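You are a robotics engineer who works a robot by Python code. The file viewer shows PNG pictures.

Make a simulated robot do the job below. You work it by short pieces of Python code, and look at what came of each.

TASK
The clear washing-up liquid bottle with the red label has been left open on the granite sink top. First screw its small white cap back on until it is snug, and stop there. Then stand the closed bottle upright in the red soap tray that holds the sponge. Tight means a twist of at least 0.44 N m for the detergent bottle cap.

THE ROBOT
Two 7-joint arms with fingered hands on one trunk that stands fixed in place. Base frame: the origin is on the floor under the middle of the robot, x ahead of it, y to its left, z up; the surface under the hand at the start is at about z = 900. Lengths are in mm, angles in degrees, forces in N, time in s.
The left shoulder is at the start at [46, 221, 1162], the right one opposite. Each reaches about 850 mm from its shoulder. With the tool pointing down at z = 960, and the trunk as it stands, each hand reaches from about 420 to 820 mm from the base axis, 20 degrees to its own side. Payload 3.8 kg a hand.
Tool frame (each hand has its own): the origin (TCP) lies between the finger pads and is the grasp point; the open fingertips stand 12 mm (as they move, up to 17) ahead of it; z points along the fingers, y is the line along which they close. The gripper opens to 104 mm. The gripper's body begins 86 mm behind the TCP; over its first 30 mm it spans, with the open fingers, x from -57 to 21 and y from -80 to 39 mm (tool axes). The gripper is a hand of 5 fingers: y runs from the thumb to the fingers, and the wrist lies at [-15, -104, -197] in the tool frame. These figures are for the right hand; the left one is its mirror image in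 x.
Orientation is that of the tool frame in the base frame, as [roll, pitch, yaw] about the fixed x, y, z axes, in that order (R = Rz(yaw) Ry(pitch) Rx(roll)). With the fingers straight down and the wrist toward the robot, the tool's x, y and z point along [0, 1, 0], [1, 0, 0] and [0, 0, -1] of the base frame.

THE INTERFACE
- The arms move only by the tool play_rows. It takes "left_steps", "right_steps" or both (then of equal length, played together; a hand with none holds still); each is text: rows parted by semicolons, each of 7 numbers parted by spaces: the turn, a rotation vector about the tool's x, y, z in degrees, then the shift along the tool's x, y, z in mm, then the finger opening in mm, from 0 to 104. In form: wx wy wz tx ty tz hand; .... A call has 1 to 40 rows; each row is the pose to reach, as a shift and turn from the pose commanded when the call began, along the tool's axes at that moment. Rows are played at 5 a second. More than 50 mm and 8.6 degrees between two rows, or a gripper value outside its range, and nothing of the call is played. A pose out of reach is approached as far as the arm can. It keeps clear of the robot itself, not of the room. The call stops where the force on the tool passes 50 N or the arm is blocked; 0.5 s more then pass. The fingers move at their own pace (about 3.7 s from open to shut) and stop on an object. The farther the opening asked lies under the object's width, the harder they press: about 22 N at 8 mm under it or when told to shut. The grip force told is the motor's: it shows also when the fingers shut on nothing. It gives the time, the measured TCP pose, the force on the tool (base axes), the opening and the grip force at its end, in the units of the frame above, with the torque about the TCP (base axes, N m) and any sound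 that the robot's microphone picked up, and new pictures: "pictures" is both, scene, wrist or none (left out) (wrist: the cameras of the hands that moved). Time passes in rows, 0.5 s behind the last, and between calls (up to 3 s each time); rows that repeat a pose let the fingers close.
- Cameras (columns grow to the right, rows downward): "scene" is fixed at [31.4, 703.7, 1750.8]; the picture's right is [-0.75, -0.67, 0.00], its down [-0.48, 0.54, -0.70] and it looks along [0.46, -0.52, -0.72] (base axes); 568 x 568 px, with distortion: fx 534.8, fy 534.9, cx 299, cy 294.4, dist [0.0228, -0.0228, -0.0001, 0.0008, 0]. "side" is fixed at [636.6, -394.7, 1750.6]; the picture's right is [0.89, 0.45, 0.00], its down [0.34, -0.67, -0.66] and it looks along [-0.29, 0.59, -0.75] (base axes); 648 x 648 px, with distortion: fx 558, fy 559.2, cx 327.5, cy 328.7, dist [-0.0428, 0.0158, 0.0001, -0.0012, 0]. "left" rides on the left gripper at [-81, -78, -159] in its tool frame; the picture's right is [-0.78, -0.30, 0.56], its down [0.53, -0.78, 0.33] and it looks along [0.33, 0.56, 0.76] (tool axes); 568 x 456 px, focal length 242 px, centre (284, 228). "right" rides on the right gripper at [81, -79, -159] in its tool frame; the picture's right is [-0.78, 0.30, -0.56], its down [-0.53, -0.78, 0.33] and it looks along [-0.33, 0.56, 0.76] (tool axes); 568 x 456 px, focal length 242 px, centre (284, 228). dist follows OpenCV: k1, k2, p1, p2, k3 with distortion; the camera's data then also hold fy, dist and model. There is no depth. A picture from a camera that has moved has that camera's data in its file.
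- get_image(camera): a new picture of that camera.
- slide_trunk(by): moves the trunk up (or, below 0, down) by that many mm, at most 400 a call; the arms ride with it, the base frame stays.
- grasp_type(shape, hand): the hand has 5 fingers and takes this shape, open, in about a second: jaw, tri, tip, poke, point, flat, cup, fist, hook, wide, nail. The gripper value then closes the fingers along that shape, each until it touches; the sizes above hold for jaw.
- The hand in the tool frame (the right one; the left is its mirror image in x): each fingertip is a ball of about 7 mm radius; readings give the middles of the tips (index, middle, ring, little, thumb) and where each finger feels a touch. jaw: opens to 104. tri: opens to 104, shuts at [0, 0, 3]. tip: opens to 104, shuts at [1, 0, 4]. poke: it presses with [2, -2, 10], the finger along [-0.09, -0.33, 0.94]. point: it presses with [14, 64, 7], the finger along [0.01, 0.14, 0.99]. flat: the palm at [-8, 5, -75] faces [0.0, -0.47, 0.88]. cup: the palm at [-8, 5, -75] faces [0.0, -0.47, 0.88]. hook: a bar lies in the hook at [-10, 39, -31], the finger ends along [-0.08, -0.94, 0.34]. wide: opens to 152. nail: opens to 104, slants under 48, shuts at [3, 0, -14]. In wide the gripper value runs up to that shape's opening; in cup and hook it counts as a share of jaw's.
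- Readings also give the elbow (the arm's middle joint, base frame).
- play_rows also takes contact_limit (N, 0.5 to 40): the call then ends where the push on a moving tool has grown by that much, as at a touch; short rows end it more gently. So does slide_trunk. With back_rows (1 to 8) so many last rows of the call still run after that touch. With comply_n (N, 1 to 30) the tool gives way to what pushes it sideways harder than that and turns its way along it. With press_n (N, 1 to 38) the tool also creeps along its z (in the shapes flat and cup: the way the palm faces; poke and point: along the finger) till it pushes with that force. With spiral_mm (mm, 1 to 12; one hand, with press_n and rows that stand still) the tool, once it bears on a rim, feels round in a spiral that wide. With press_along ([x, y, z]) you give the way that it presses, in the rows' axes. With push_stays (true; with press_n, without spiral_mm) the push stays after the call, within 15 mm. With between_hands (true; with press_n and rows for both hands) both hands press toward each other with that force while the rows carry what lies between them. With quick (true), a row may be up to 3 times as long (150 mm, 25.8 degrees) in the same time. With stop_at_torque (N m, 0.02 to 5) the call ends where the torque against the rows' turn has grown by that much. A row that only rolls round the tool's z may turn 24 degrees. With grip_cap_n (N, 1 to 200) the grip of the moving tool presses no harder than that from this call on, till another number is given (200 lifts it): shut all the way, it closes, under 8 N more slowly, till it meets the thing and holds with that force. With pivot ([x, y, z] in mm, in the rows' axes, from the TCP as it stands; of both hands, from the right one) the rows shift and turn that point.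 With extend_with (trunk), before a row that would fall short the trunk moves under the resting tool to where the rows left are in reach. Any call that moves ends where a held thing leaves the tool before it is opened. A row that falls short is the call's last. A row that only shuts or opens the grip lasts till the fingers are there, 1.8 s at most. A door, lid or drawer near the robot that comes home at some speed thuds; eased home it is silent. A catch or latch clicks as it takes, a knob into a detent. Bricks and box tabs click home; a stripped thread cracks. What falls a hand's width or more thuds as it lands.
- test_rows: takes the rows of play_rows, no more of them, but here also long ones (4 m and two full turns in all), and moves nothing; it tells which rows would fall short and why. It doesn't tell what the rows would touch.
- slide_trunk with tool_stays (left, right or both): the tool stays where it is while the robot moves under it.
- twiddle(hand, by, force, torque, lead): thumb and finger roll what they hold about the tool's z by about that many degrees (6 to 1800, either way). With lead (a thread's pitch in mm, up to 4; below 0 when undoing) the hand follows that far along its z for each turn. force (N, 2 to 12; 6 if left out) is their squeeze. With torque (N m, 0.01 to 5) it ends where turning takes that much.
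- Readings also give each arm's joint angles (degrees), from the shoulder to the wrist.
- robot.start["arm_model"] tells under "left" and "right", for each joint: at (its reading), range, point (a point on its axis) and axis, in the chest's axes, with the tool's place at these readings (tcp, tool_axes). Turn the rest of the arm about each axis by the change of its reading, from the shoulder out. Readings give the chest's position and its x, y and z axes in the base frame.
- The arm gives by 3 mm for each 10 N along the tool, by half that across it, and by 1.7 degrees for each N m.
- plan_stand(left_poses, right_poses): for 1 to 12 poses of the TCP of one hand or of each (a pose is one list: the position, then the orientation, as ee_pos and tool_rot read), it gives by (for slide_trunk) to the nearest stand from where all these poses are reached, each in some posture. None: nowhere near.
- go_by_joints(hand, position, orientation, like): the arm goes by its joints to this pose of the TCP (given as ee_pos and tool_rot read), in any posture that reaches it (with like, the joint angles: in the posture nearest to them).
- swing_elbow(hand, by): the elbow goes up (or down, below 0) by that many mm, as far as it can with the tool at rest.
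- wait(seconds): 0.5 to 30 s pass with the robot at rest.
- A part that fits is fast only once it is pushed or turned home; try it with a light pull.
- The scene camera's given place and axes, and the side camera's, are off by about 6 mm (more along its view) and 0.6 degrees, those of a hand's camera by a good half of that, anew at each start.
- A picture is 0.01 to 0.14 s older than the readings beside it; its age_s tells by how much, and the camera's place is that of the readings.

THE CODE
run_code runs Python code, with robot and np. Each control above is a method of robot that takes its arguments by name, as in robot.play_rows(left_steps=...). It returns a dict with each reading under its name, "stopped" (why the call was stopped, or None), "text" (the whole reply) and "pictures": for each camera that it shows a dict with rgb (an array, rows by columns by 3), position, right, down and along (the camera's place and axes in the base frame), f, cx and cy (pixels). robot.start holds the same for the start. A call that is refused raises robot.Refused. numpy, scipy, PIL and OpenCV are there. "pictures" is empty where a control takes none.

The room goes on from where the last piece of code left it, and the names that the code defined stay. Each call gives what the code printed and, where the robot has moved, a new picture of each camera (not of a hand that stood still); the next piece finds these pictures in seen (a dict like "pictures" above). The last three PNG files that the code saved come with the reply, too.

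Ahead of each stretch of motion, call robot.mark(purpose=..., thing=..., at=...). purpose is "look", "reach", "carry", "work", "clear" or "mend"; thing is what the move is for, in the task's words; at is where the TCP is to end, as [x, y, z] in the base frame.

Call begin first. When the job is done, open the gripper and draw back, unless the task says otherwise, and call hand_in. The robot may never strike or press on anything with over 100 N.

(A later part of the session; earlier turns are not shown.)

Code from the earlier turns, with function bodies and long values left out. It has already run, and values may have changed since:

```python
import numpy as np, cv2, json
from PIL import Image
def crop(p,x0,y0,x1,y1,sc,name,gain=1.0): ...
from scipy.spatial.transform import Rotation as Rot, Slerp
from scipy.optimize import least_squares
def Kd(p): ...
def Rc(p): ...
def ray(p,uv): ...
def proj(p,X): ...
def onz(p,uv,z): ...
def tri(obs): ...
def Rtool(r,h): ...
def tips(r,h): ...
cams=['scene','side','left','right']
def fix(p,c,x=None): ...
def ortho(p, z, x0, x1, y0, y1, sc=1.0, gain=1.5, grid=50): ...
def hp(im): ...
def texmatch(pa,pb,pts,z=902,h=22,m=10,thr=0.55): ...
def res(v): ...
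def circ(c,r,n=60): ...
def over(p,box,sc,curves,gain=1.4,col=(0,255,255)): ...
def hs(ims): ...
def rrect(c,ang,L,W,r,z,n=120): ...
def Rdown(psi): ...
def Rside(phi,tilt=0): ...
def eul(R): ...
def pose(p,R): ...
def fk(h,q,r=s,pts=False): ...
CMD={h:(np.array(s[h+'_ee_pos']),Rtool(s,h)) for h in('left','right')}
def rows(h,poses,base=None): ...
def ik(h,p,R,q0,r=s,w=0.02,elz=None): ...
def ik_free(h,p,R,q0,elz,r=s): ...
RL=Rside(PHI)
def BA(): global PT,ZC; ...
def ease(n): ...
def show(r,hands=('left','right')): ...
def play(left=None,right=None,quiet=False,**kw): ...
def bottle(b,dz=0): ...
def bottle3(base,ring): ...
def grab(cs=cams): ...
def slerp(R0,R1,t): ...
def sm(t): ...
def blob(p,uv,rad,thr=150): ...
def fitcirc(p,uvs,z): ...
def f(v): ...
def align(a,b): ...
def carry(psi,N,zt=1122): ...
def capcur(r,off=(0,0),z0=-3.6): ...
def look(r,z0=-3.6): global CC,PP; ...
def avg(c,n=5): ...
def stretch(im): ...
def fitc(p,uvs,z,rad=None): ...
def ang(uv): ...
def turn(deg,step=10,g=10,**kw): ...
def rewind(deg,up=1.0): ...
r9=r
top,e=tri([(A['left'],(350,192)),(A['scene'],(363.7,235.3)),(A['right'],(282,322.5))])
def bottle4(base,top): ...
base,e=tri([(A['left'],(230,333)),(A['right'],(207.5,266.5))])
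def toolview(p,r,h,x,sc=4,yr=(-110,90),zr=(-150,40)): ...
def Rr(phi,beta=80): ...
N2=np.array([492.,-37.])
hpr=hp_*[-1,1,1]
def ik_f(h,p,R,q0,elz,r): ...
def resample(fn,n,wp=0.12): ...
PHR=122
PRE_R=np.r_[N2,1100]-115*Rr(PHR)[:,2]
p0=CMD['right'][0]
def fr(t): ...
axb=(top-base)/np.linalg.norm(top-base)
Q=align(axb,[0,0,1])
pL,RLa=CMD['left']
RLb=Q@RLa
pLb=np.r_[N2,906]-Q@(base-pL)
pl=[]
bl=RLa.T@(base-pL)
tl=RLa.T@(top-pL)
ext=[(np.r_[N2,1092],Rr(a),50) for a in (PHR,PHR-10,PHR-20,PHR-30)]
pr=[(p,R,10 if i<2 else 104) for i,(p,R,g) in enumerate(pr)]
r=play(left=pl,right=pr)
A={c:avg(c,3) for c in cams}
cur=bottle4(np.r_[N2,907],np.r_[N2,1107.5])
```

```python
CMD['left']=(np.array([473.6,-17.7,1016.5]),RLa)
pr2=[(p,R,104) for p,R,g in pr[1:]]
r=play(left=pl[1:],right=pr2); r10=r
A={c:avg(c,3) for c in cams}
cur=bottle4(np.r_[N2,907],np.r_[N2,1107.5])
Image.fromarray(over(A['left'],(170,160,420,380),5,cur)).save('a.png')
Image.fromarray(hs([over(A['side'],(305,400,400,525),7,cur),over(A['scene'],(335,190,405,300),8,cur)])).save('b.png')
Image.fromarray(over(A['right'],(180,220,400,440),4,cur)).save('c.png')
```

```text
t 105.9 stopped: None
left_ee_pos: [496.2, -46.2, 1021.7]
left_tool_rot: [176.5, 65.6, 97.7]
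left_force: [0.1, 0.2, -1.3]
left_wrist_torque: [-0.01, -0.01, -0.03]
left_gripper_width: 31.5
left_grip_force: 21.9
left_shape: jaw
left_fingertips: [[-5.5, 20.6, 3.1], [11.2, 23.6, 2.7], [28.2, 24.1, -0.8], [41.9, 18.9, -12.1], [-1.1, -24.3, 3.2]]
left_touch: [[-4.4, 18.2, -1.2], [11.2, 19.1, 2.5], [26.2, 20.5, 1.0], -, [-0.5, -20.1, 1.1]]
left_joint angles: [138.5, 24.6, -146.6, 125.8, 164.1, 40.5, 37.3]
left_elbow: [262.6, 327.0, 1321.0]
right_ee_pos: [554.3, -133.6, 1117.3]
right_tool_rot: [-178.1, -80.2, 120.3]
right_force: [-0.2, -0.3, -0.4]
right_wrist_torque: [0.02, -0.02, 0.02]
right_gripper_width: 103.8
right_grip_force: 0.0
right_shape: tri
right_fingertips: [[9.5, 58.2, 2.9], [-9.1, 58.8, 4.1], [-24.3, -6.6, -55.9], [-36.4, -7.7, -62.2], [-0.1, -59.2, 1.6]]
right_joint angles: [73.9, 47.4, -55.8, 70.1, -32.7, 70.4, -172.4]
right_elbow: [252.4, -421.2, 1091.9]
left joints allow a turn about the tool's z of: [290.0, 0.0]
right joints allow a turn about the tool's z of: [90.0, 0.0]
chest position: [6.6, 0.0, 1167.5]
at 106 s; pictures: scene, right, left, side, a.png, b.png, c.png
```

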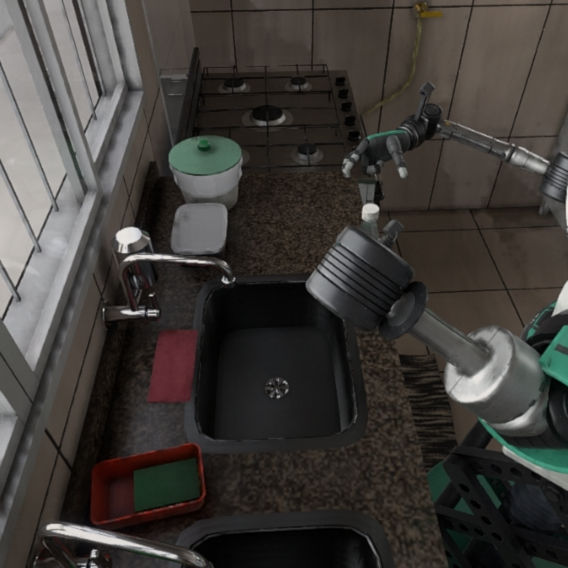

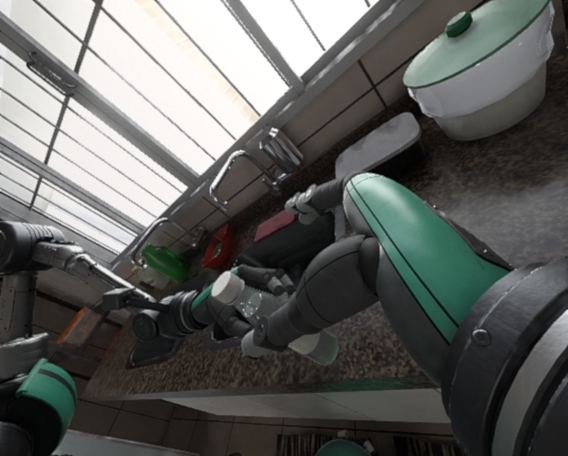

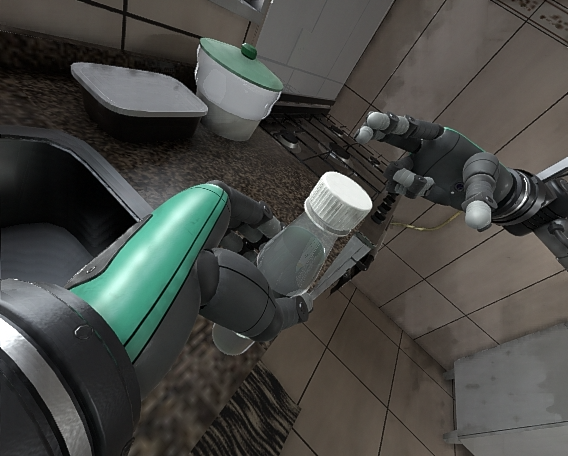

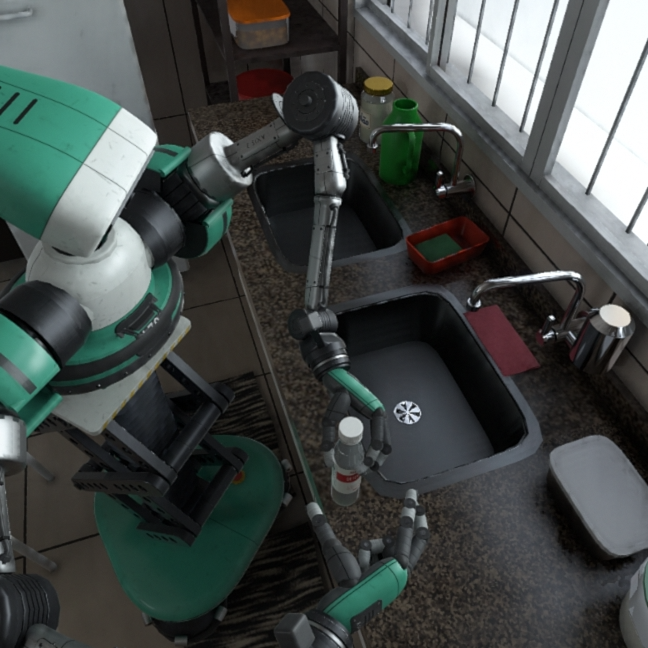

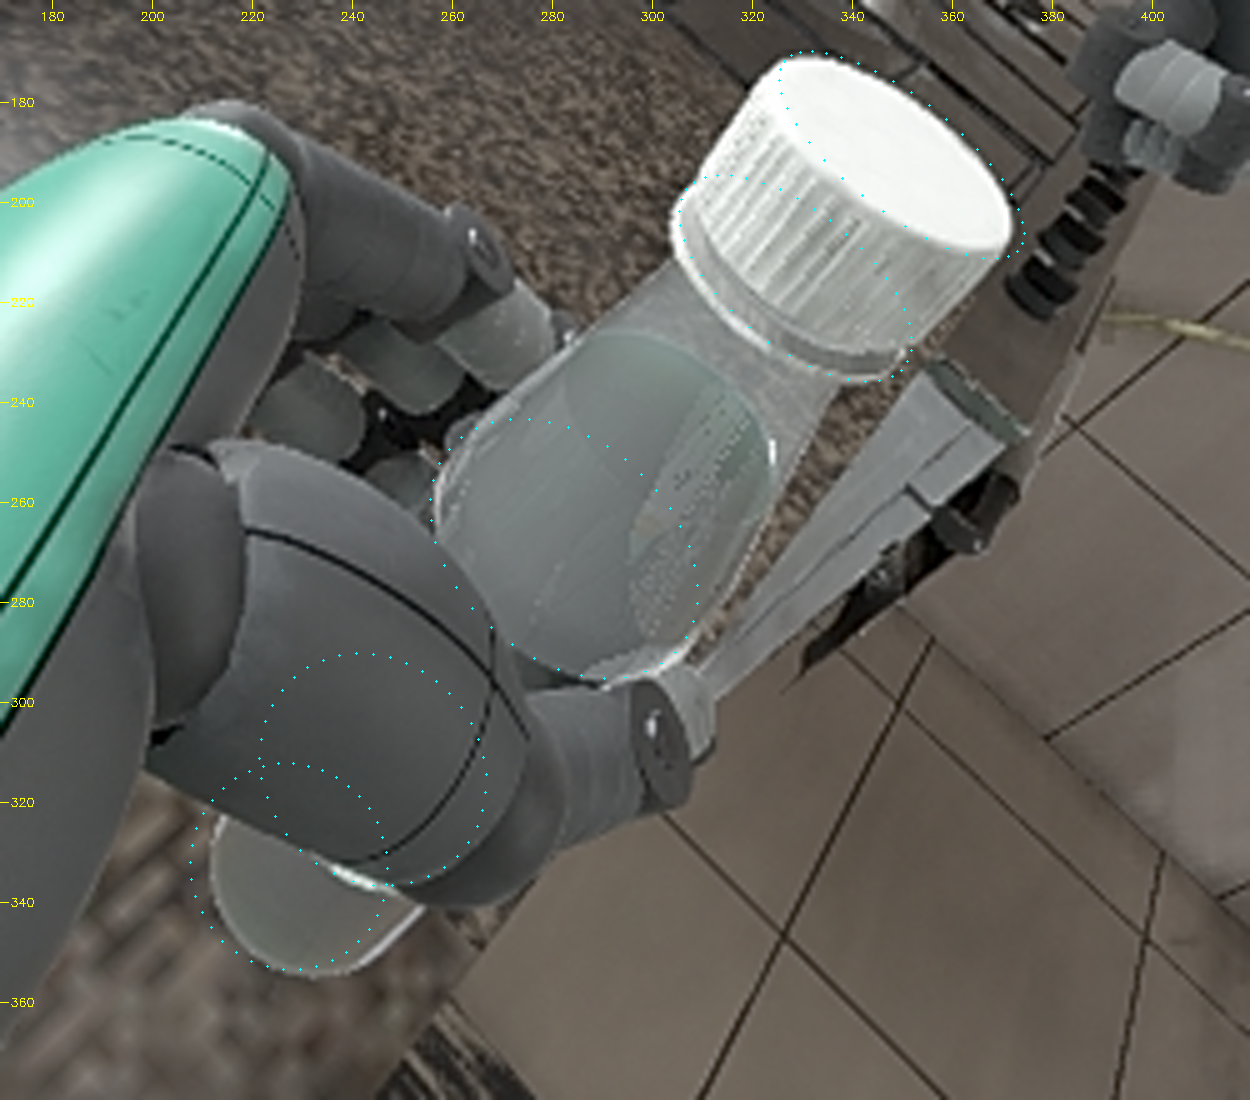

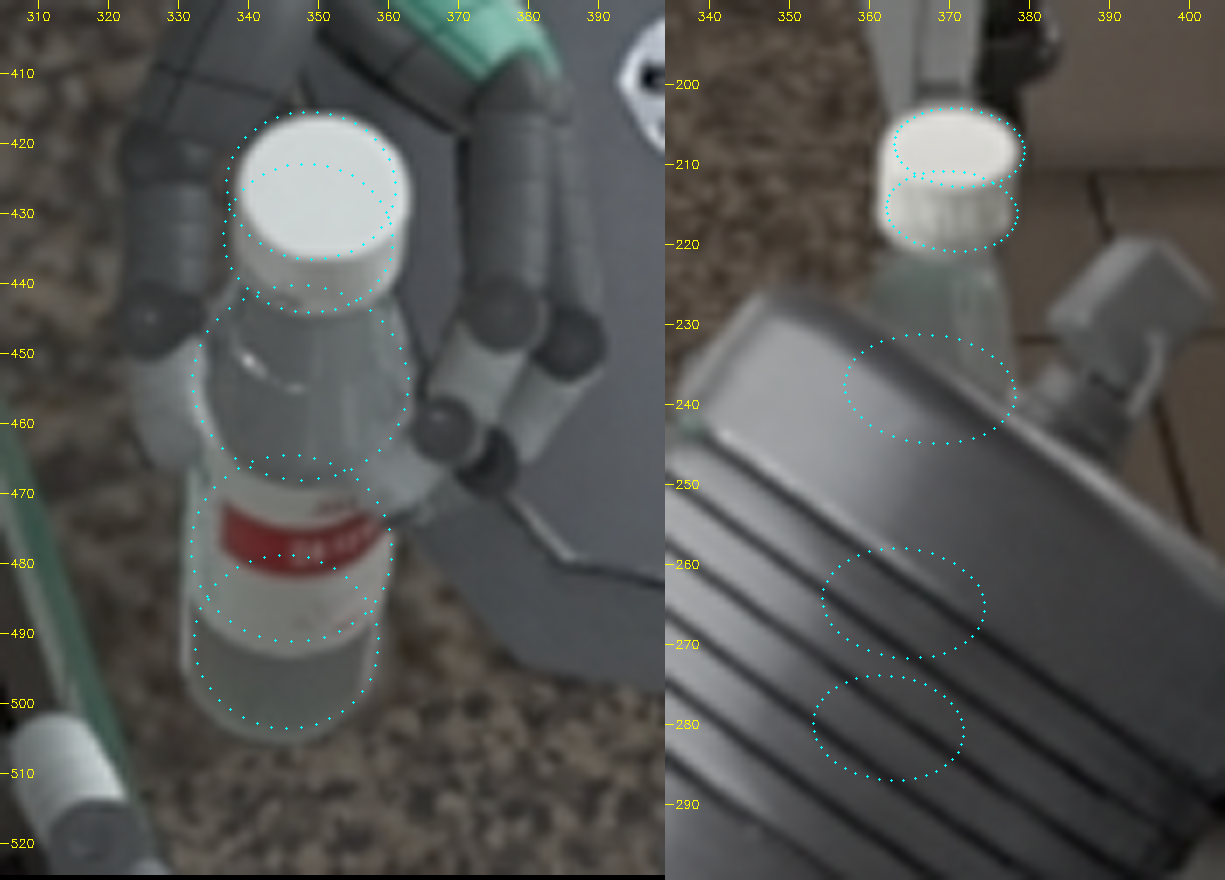

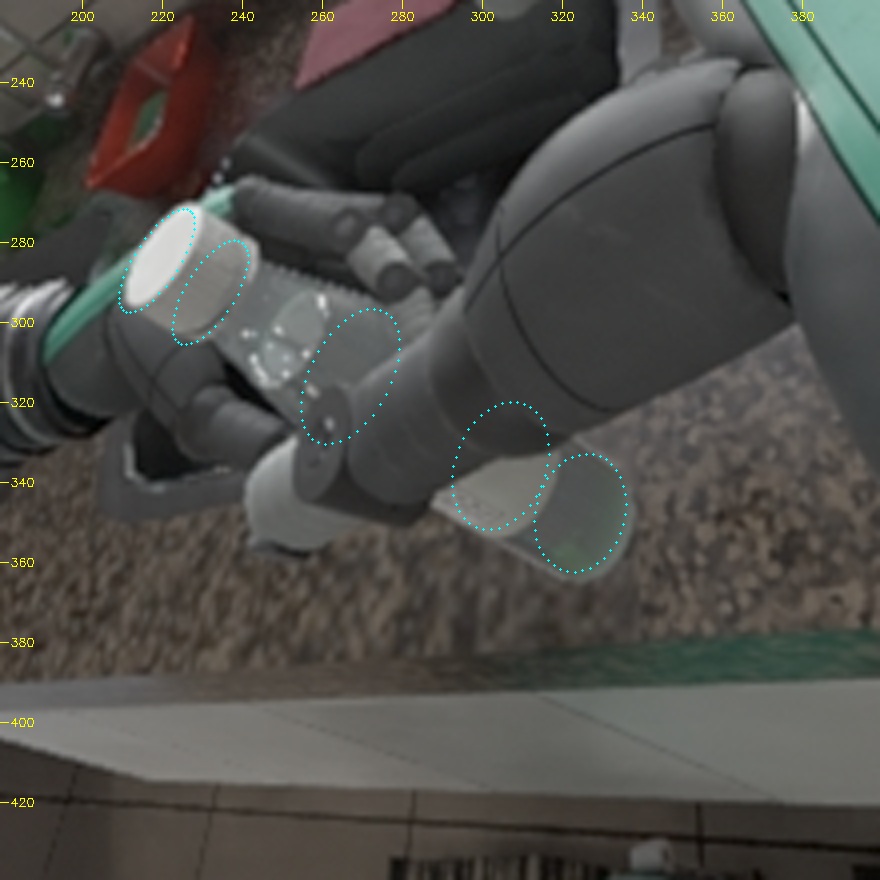

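```python
pL,RLb=CMD['left']
RLc=align(np.array([2.5,2,200])/200.03,[0,0,1])@RLb
r=play(left=[(pL+[0,0,-d],RLc,15) for d in (2.5,4.5,6,7,8,8,8)])
print(r['left_mean force'])
```

```text
t 110.9 stopped: None
left_ee_pos: [497.6, -46.2, 1016.3]
left_tool_rot: [174.5, 65.1, 95.9]
left_force: [0.2, -1.4, 2.9]
left_mean force: [0.13, -0.77, 2.81]
left_wrist_torque: [-0.03, 0.01, -0.03]
left_gripper_width: 31.4
left_grip_force: 21.8
left_shape: jaw
left_fingertips: [[-5.5, 20.6, 3.1], [11.2, 23.6, 2.7], [27.0, 23.6, -1.6], [41.9, 18.9, -12.1], [0.6, -25.1, 3.4]]
left_touch: [[-5.3, 17.9, -0.7], [10.4, 18.2, 2.3], [27.9, 19.8, 1.3], -, [0.3, -19.9, 0.6]]
left_joint angles: [137.3, 24.1, -146.8, 125.3, 163.4, 41.7, 36.7]
left_elbow: [269.8, 324.1, 1317.6]
left joints allow a turn about the tool's z of: [290.0, 0.0]
chest position: [6.1, -0.1, 1167.7]
[0.13, -0.77, 2.81]
at 111 s; pictures: scene, left, side
```

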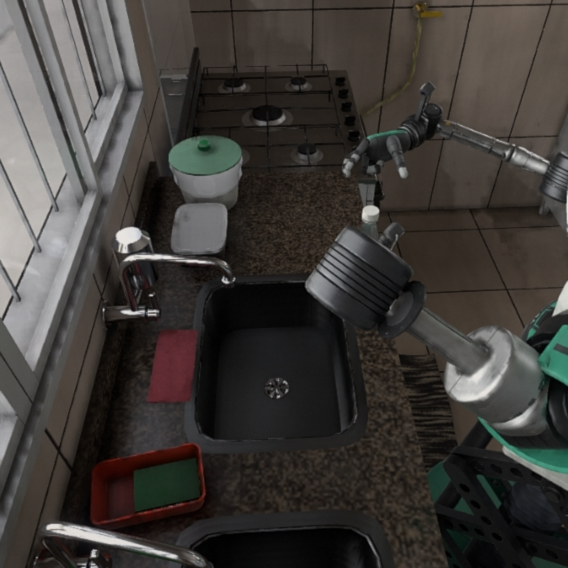

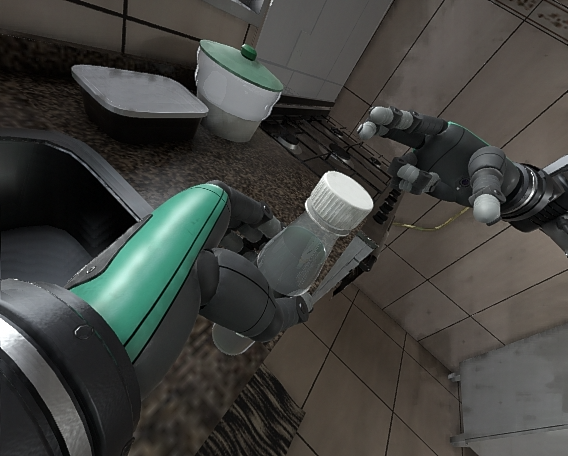

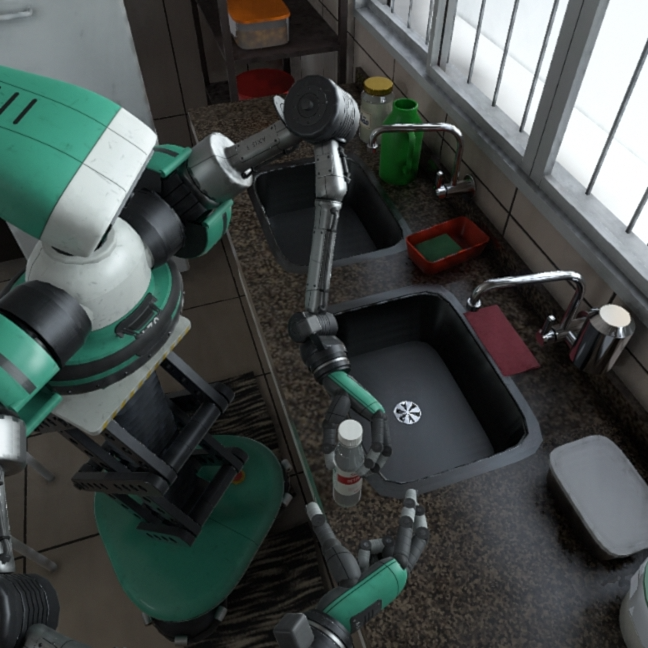

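```python
pL,RLc=CMD['left']; N2=np.array([492.8,-36.8])
D1=np.r_[N2,1017.5]+38*RL[:,2]+1*RL[:,1]
p1=pL+[0,0,2]
path=[(p1,RLc,66),(p1,RLc,70)]+[(p1+(D1-p1)*sm(i/8),slerp(RLc,RL,sm(i/6)),70) for i in range(1,9)]
path[0]=(pL,RLc,66)
r=play(left=path[:1]+path[2:]); r11=r
A={c:avg(c,3) for c in cams}
cur=bottle4(np.r_[N2,899.7],np.r_[N2,1100.2])
Image.fromarray(over(A['left'],(170,160,420,400),4,cur)).save('a.png')
Image.fromarray(hs([over(A['side'],(305,400,400,525),7,cur),over(A['scene'],(335,190,405,300),8,cur)])).save('b.png')
Image.fromarray(hs([over(A['right'],(180,240,370,400),4,cur),toolview(A['side'],r,'left',-8)])).save('c.png')
```

```text
t 118.0 stopped: None
left_ee_pos: [502.0, -73.7, 1018.2]
left_tool_rot: [108.1, 89.7, 30.3]
left_force: [-0.3, 0.2, -0.6]
left_wrist_torque: [0.04, 0.0, 0.0]
left_gripper_width: 69.7
left_grip_force: 0.1
left_shape: jaw
left_fingertips: [[-5.6, 42.7, 4.0], [11.0, 42.3, 4.3], [28.6, 42.3, 0.4], [41.2, 43.3, -13.1], [-0.3, -43.2, 3.1]]
left_joint angles: [103.5, 35.9, -125.4, 117.7, 139.9, 50.3, 40.8]
left_elbow: [297.5, 370.1, 1170.8]
left joints allow a turn about the tool's z of: [360.0, -170.0]
chest position: [6.2, 0.0, 1167.9]
at 118 s; pictures: scene, left, side, a.png, b.png, c.png
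```

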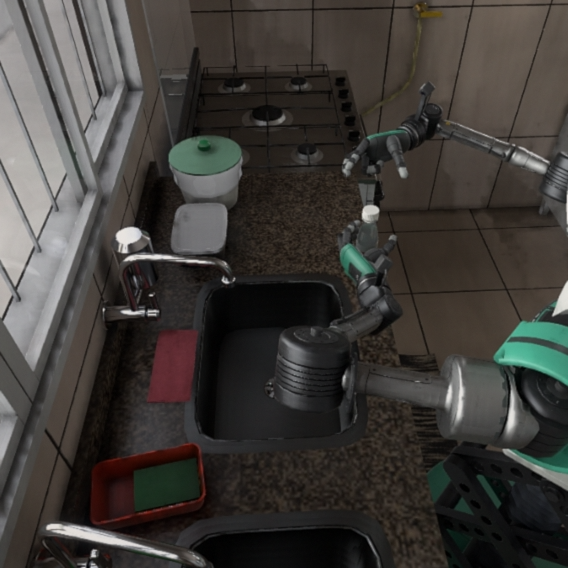

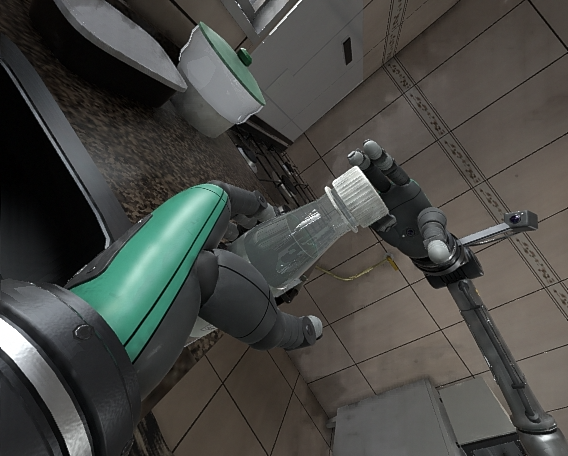

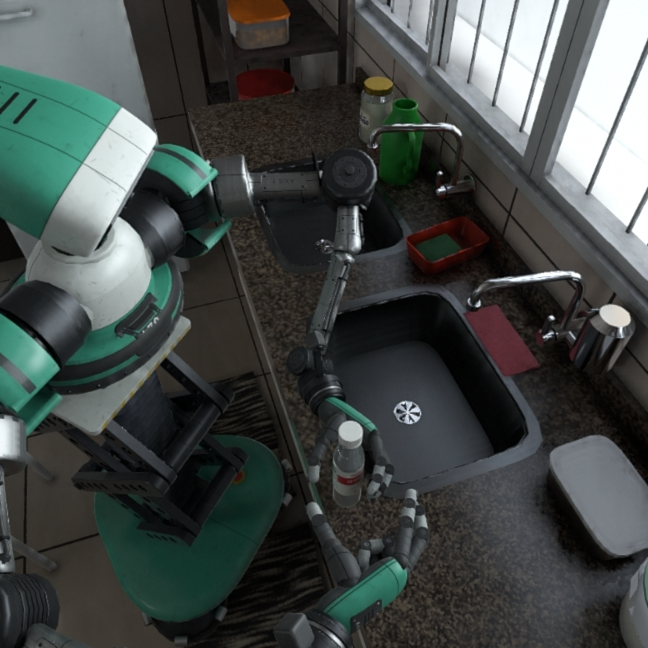

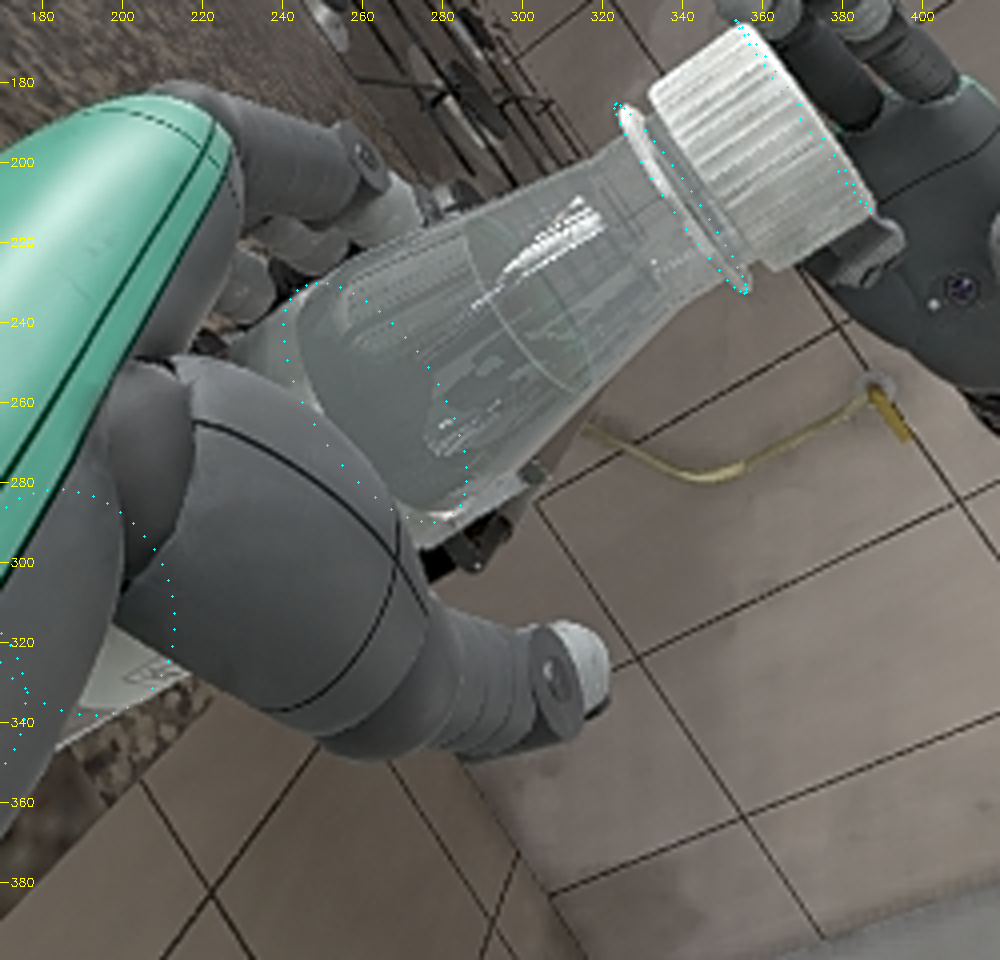

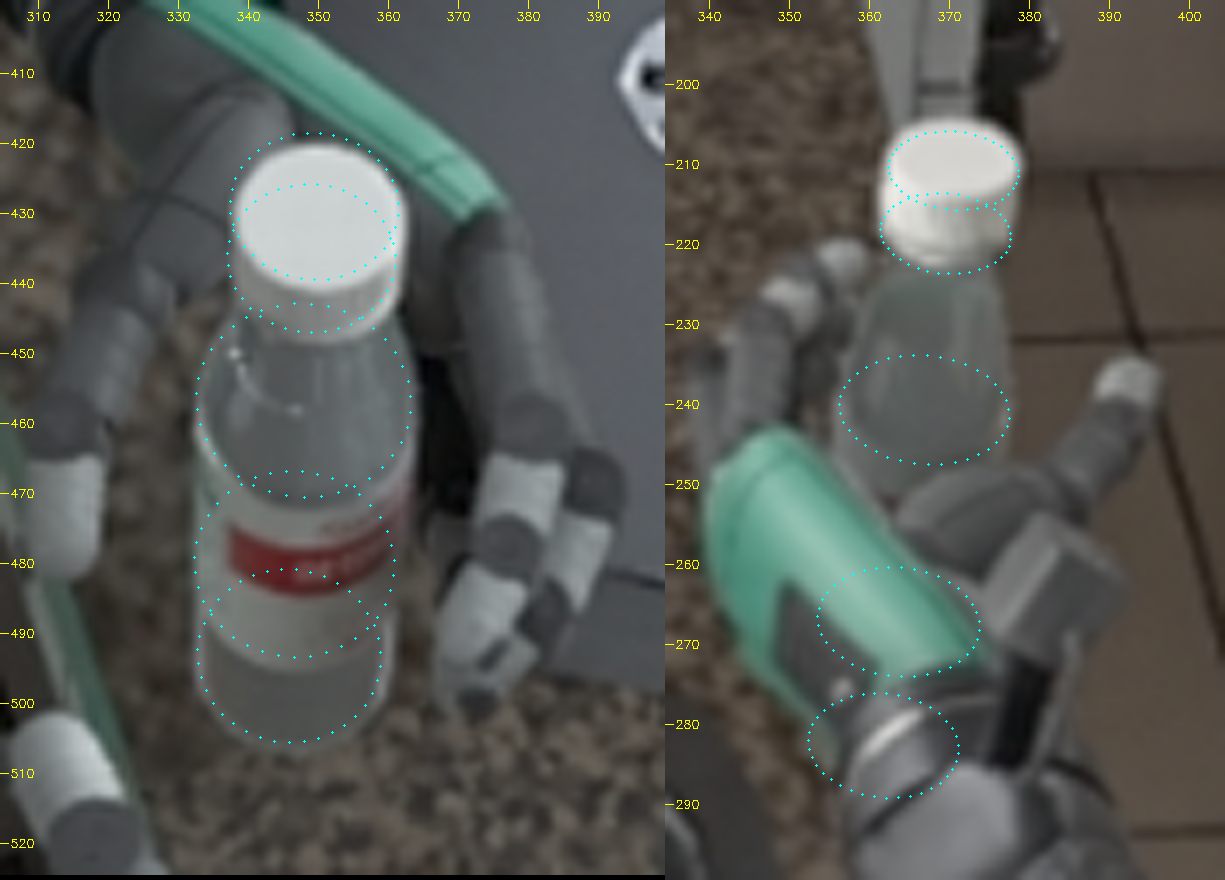

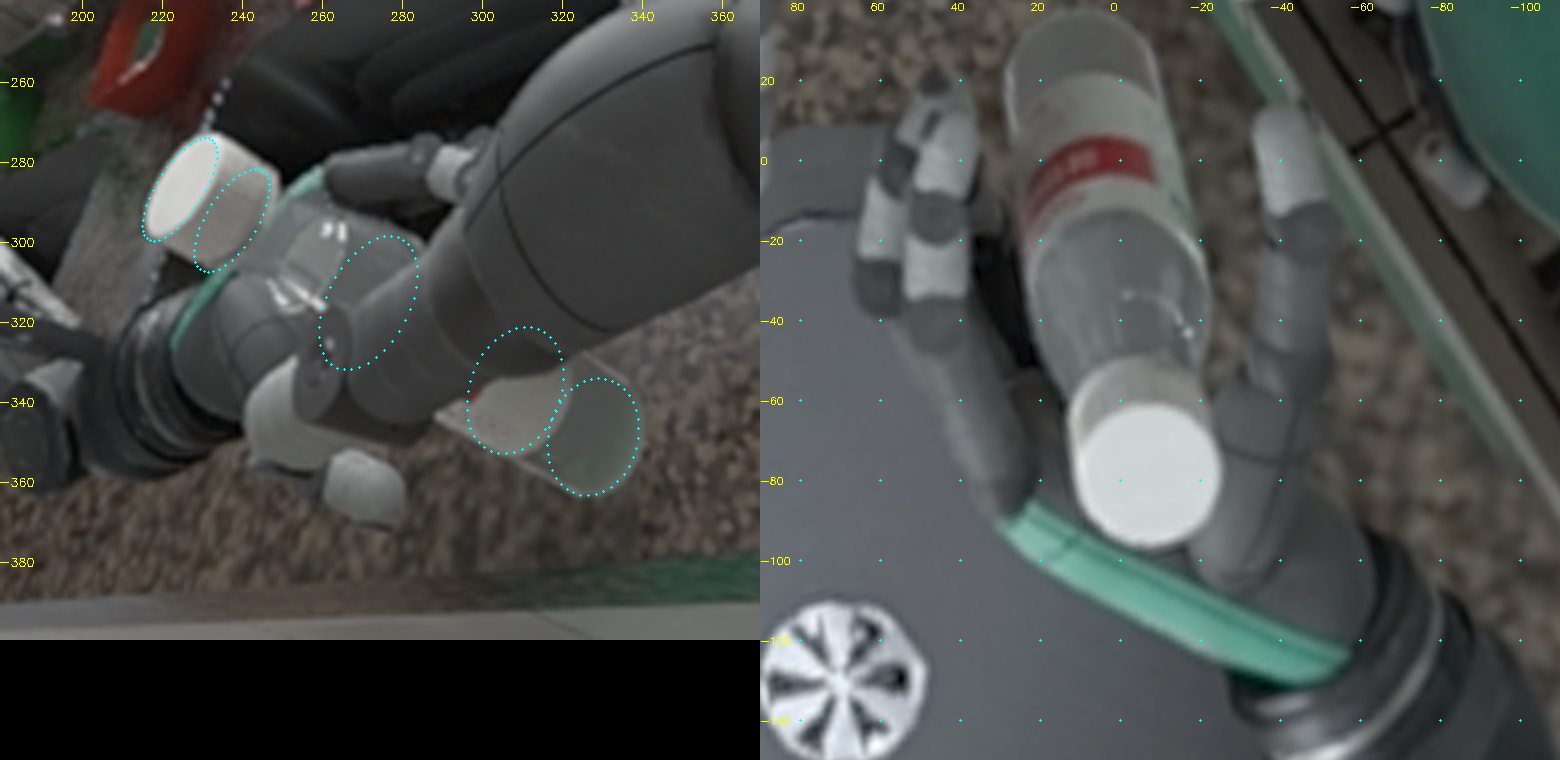

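```python
D2=D1+11*RL[:,2]+1.5*RL[:,1]
r=play(left=[(D1+(D2-D1)*.5,RL,50),(D2,RL,40),(D2,RL,0),(D2,RL,0)]); r12=r
N2=np.array([494,-38.3])
A={c:avg(c,3) for c in cams}
cur=bottle4(np.r_[N2,900.5],np.r_[N2,1101])
Image.fromarray(over(A['left'],(150,140,420,400),4,cur)).save('a.png')
Image.fromarray(hs([over(A['side'],(305,400,400,525),7,cur),over(A['scene'],(335,190,405,300),8,cur)])).save('b.png')
Image.fromarray(hs([over(A['right'],(180,240,370,400),4,cur),toolview(A['side'],r,'left',-8)])).save('c.png')
```

```text
t 124.7 stopped: None
left_ee_pos: [505.8, -84.1, 1016.4]
left_tool_rot: [115.8, 89.6, 37.9]
left_force: [0.1, 0.3, 0.9]
left_mean force: [0.34, 0.27, 0.58]
left_wrist_torque: [0.07, -0.06, -0.04]
left_gripper_width: 7.2
left_grip_force: 21.7
left_shape: jaw
left_fingertips: [[-6.4, 5.4, 2.1], [10.5, 1.2, 0.9], [27.9, 3.4, 0.0], [43.1, 14.4, -12.6], [-1.0, -6.7, 0.2]]
left_touch: [[-9.3, 21.9, -49.2], -, -, [49.1, 20.7, -49.4], [-1.2, -20.4, -36.6]]
left_joint angles: [103.0, 33.9, -124.5, 116.2, 141.3, 50.4, 40.1]
left_elbow: [303.3, 364.8, 1173.5]
left joints allow a turn about the tool's z of: [360.0, -170.0]
chest position: [6.1, 0.1, 1167.9]
at 125 s; pictures: scene, left, side, a.png, b.png, c.png
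```

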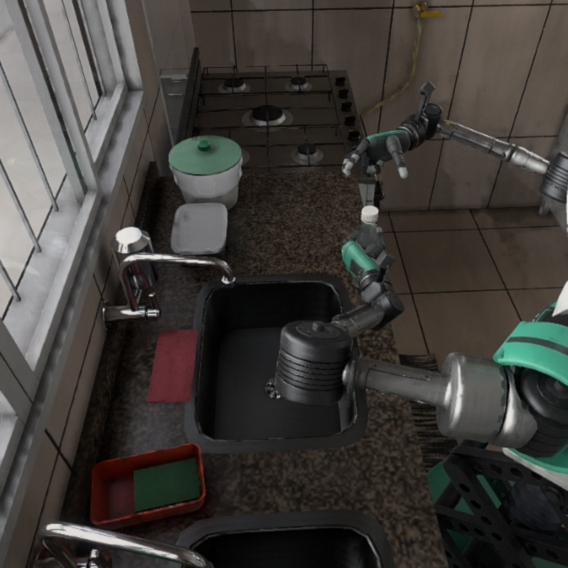

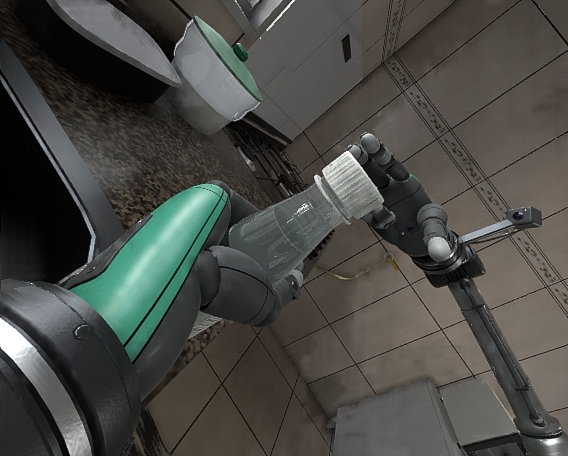

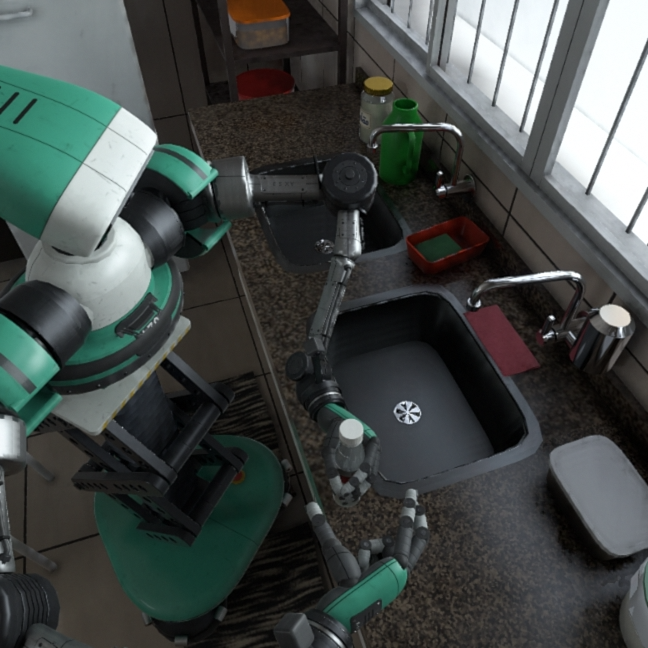

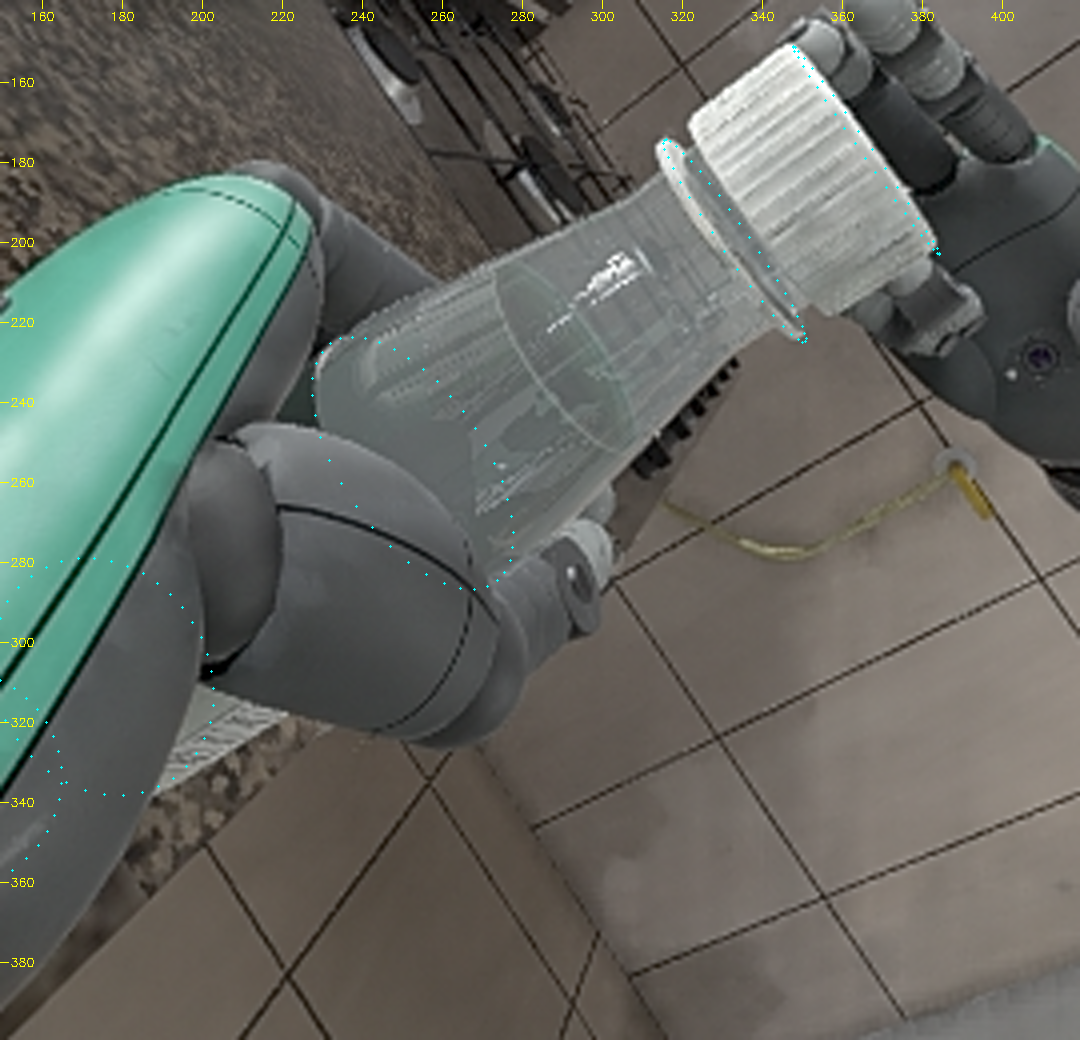

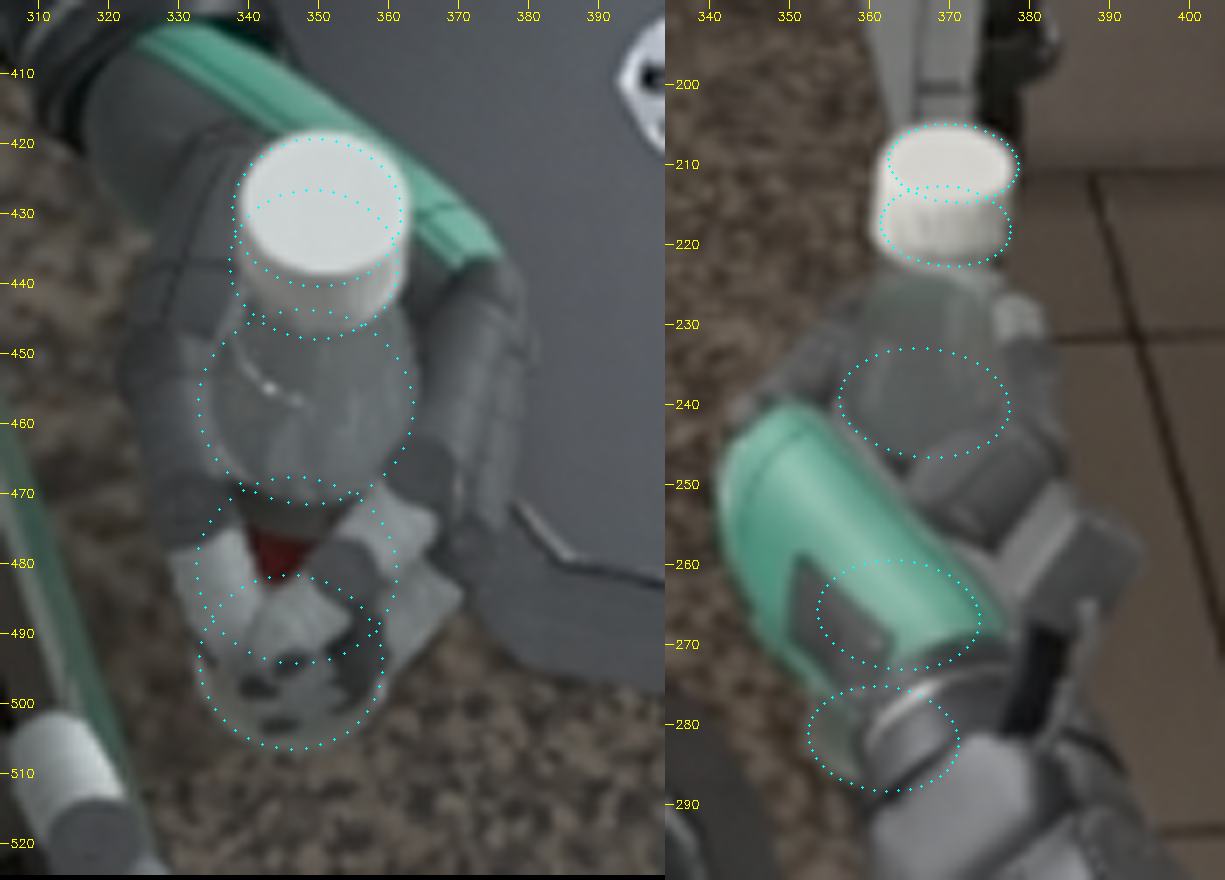

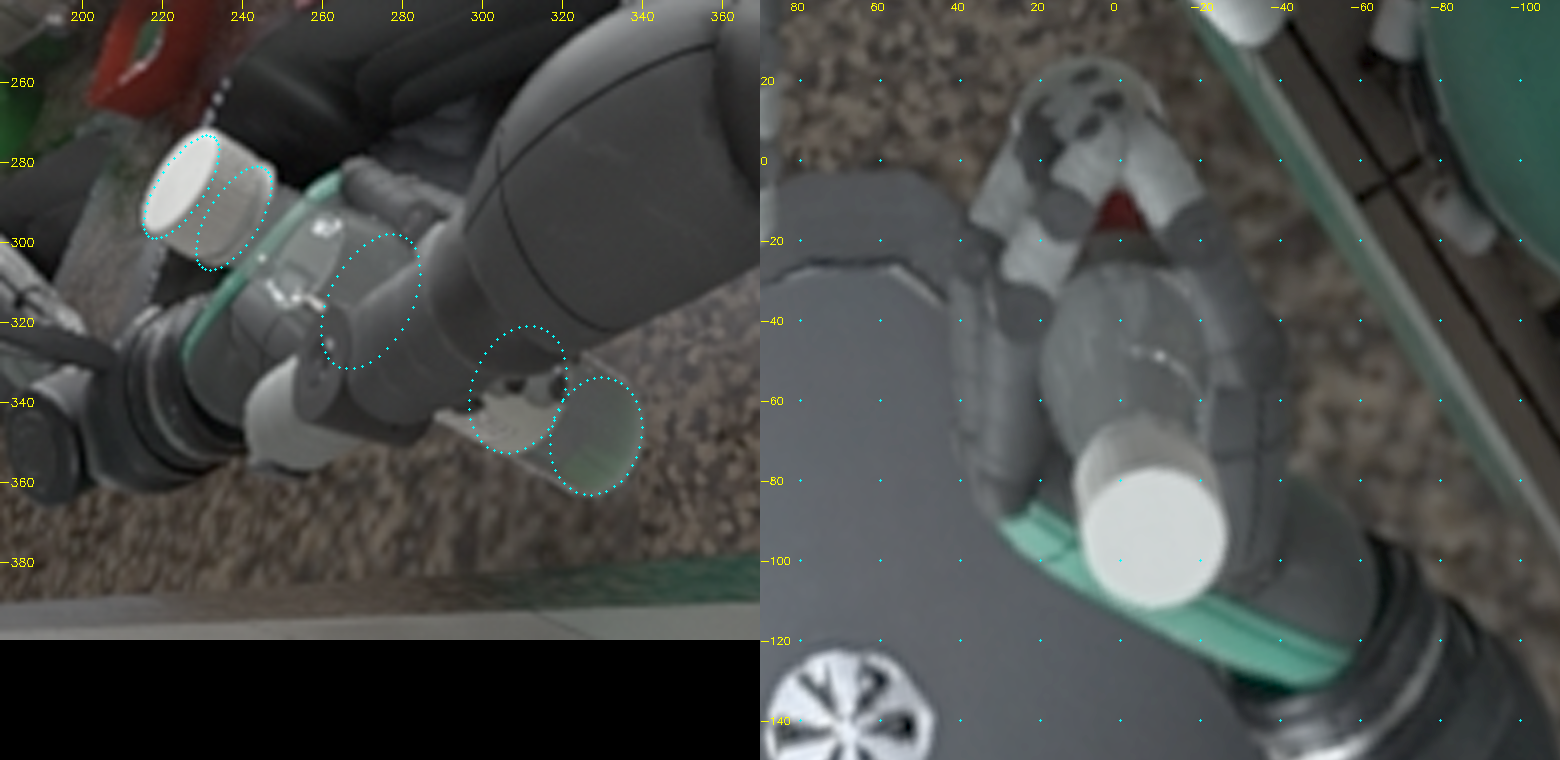

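```python
CP=np.array([494.3,-36.5,1093.5]); PHR=120
RR=Rr(PHR); T=CP-RR@[0.5,0,2.5]
robot.mark(purpose='mend',thing='small white cap',at=[float(a) for a in T])
r=robot.grasp_type(shape='tip',hand='right'); print(r['right_fingertips'])
p0,R0=CMD['right']
path=[(p0+(T-p0)*t,slerp(R0,RR,t),52) for t in ease(9)]
t=robot.test_rows(right_steps=rows('right',path+[(T,Rr(PHR-a),52) for a in (10,20,30)]))['text']; print(t)
if 'every row' in t:
    r=play(right=path); r13=r
    A={c:avg(c,3) for c in cams}
    cur=[circ(CP+[0,0,8],16),circ(CP-[0,0,8],16),tips(r,'right')]
    Image.fromarray(over(A['left'],(280,110,440,260),6,cur)).save('a.png')
    Image.fromarray(hs([over(A['side'],(305,400,400,525),7,cur),over(A['scene'],(335,170,405,260),9,cur)])).save('b.png')
    Image.fromarray(over(A['right'],(230,200,360,340),7,cur)).save('c.png')
    print(Rtool(r,'right').T@(CP-r['right_ee_pos']))
```

```text
[[0.8, 58.5, 2.2], [-9.1, -4.3, -41.0], [-24.3, -6.6, -55.9], [-36.4, -7.7, -62.2], [-0.1, -59.2, 1.6]]
every row is in reach
right fingertips at the last pose, as now bent (base frame): [[554.0, -36.0, 1092.0], [492.0, -81.0, 1090.0], [489.0, -97.0, 1077.0], [488.0, -105.0, 1067.0], [437.0, -36.0, 1092.0]]
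t 128.2 stopped: None
right_ee_pos: [495.7, -38.0, 1093.0]
right_tool_rot: [-178.0, -80.2, 118.0]
right_force: [0.1, 0.3, 0.5]
right_wrist_torque: [0.02, -0.02, 0.03]
right_gripper_width: 51.0
right_grip_force: 0.0
right_shape: tip
right_fingertips: [[0.7, 33.1, 3.1], [-8.8, -3.9, -47.5], [-24.3, -6.6, -55.9], [-37.1, -8.0, -60.9], [0.1, -34.5, 3.0]]
right_joint angles: [64.2, 50.7, -54.8, 95.4, -39.4, 49.1, -165.1]
right_elbow: [225.2, -432.3, 1065.4]
right joints allow a turn about the tool's z of: [130.0, -10.0]
chest position: [6.1, 0.0, 1167.9]
[ 0.83 -0.47  1.89]
at 129 s; pictures: scene, right, side, a.png, b.png, c.png
```

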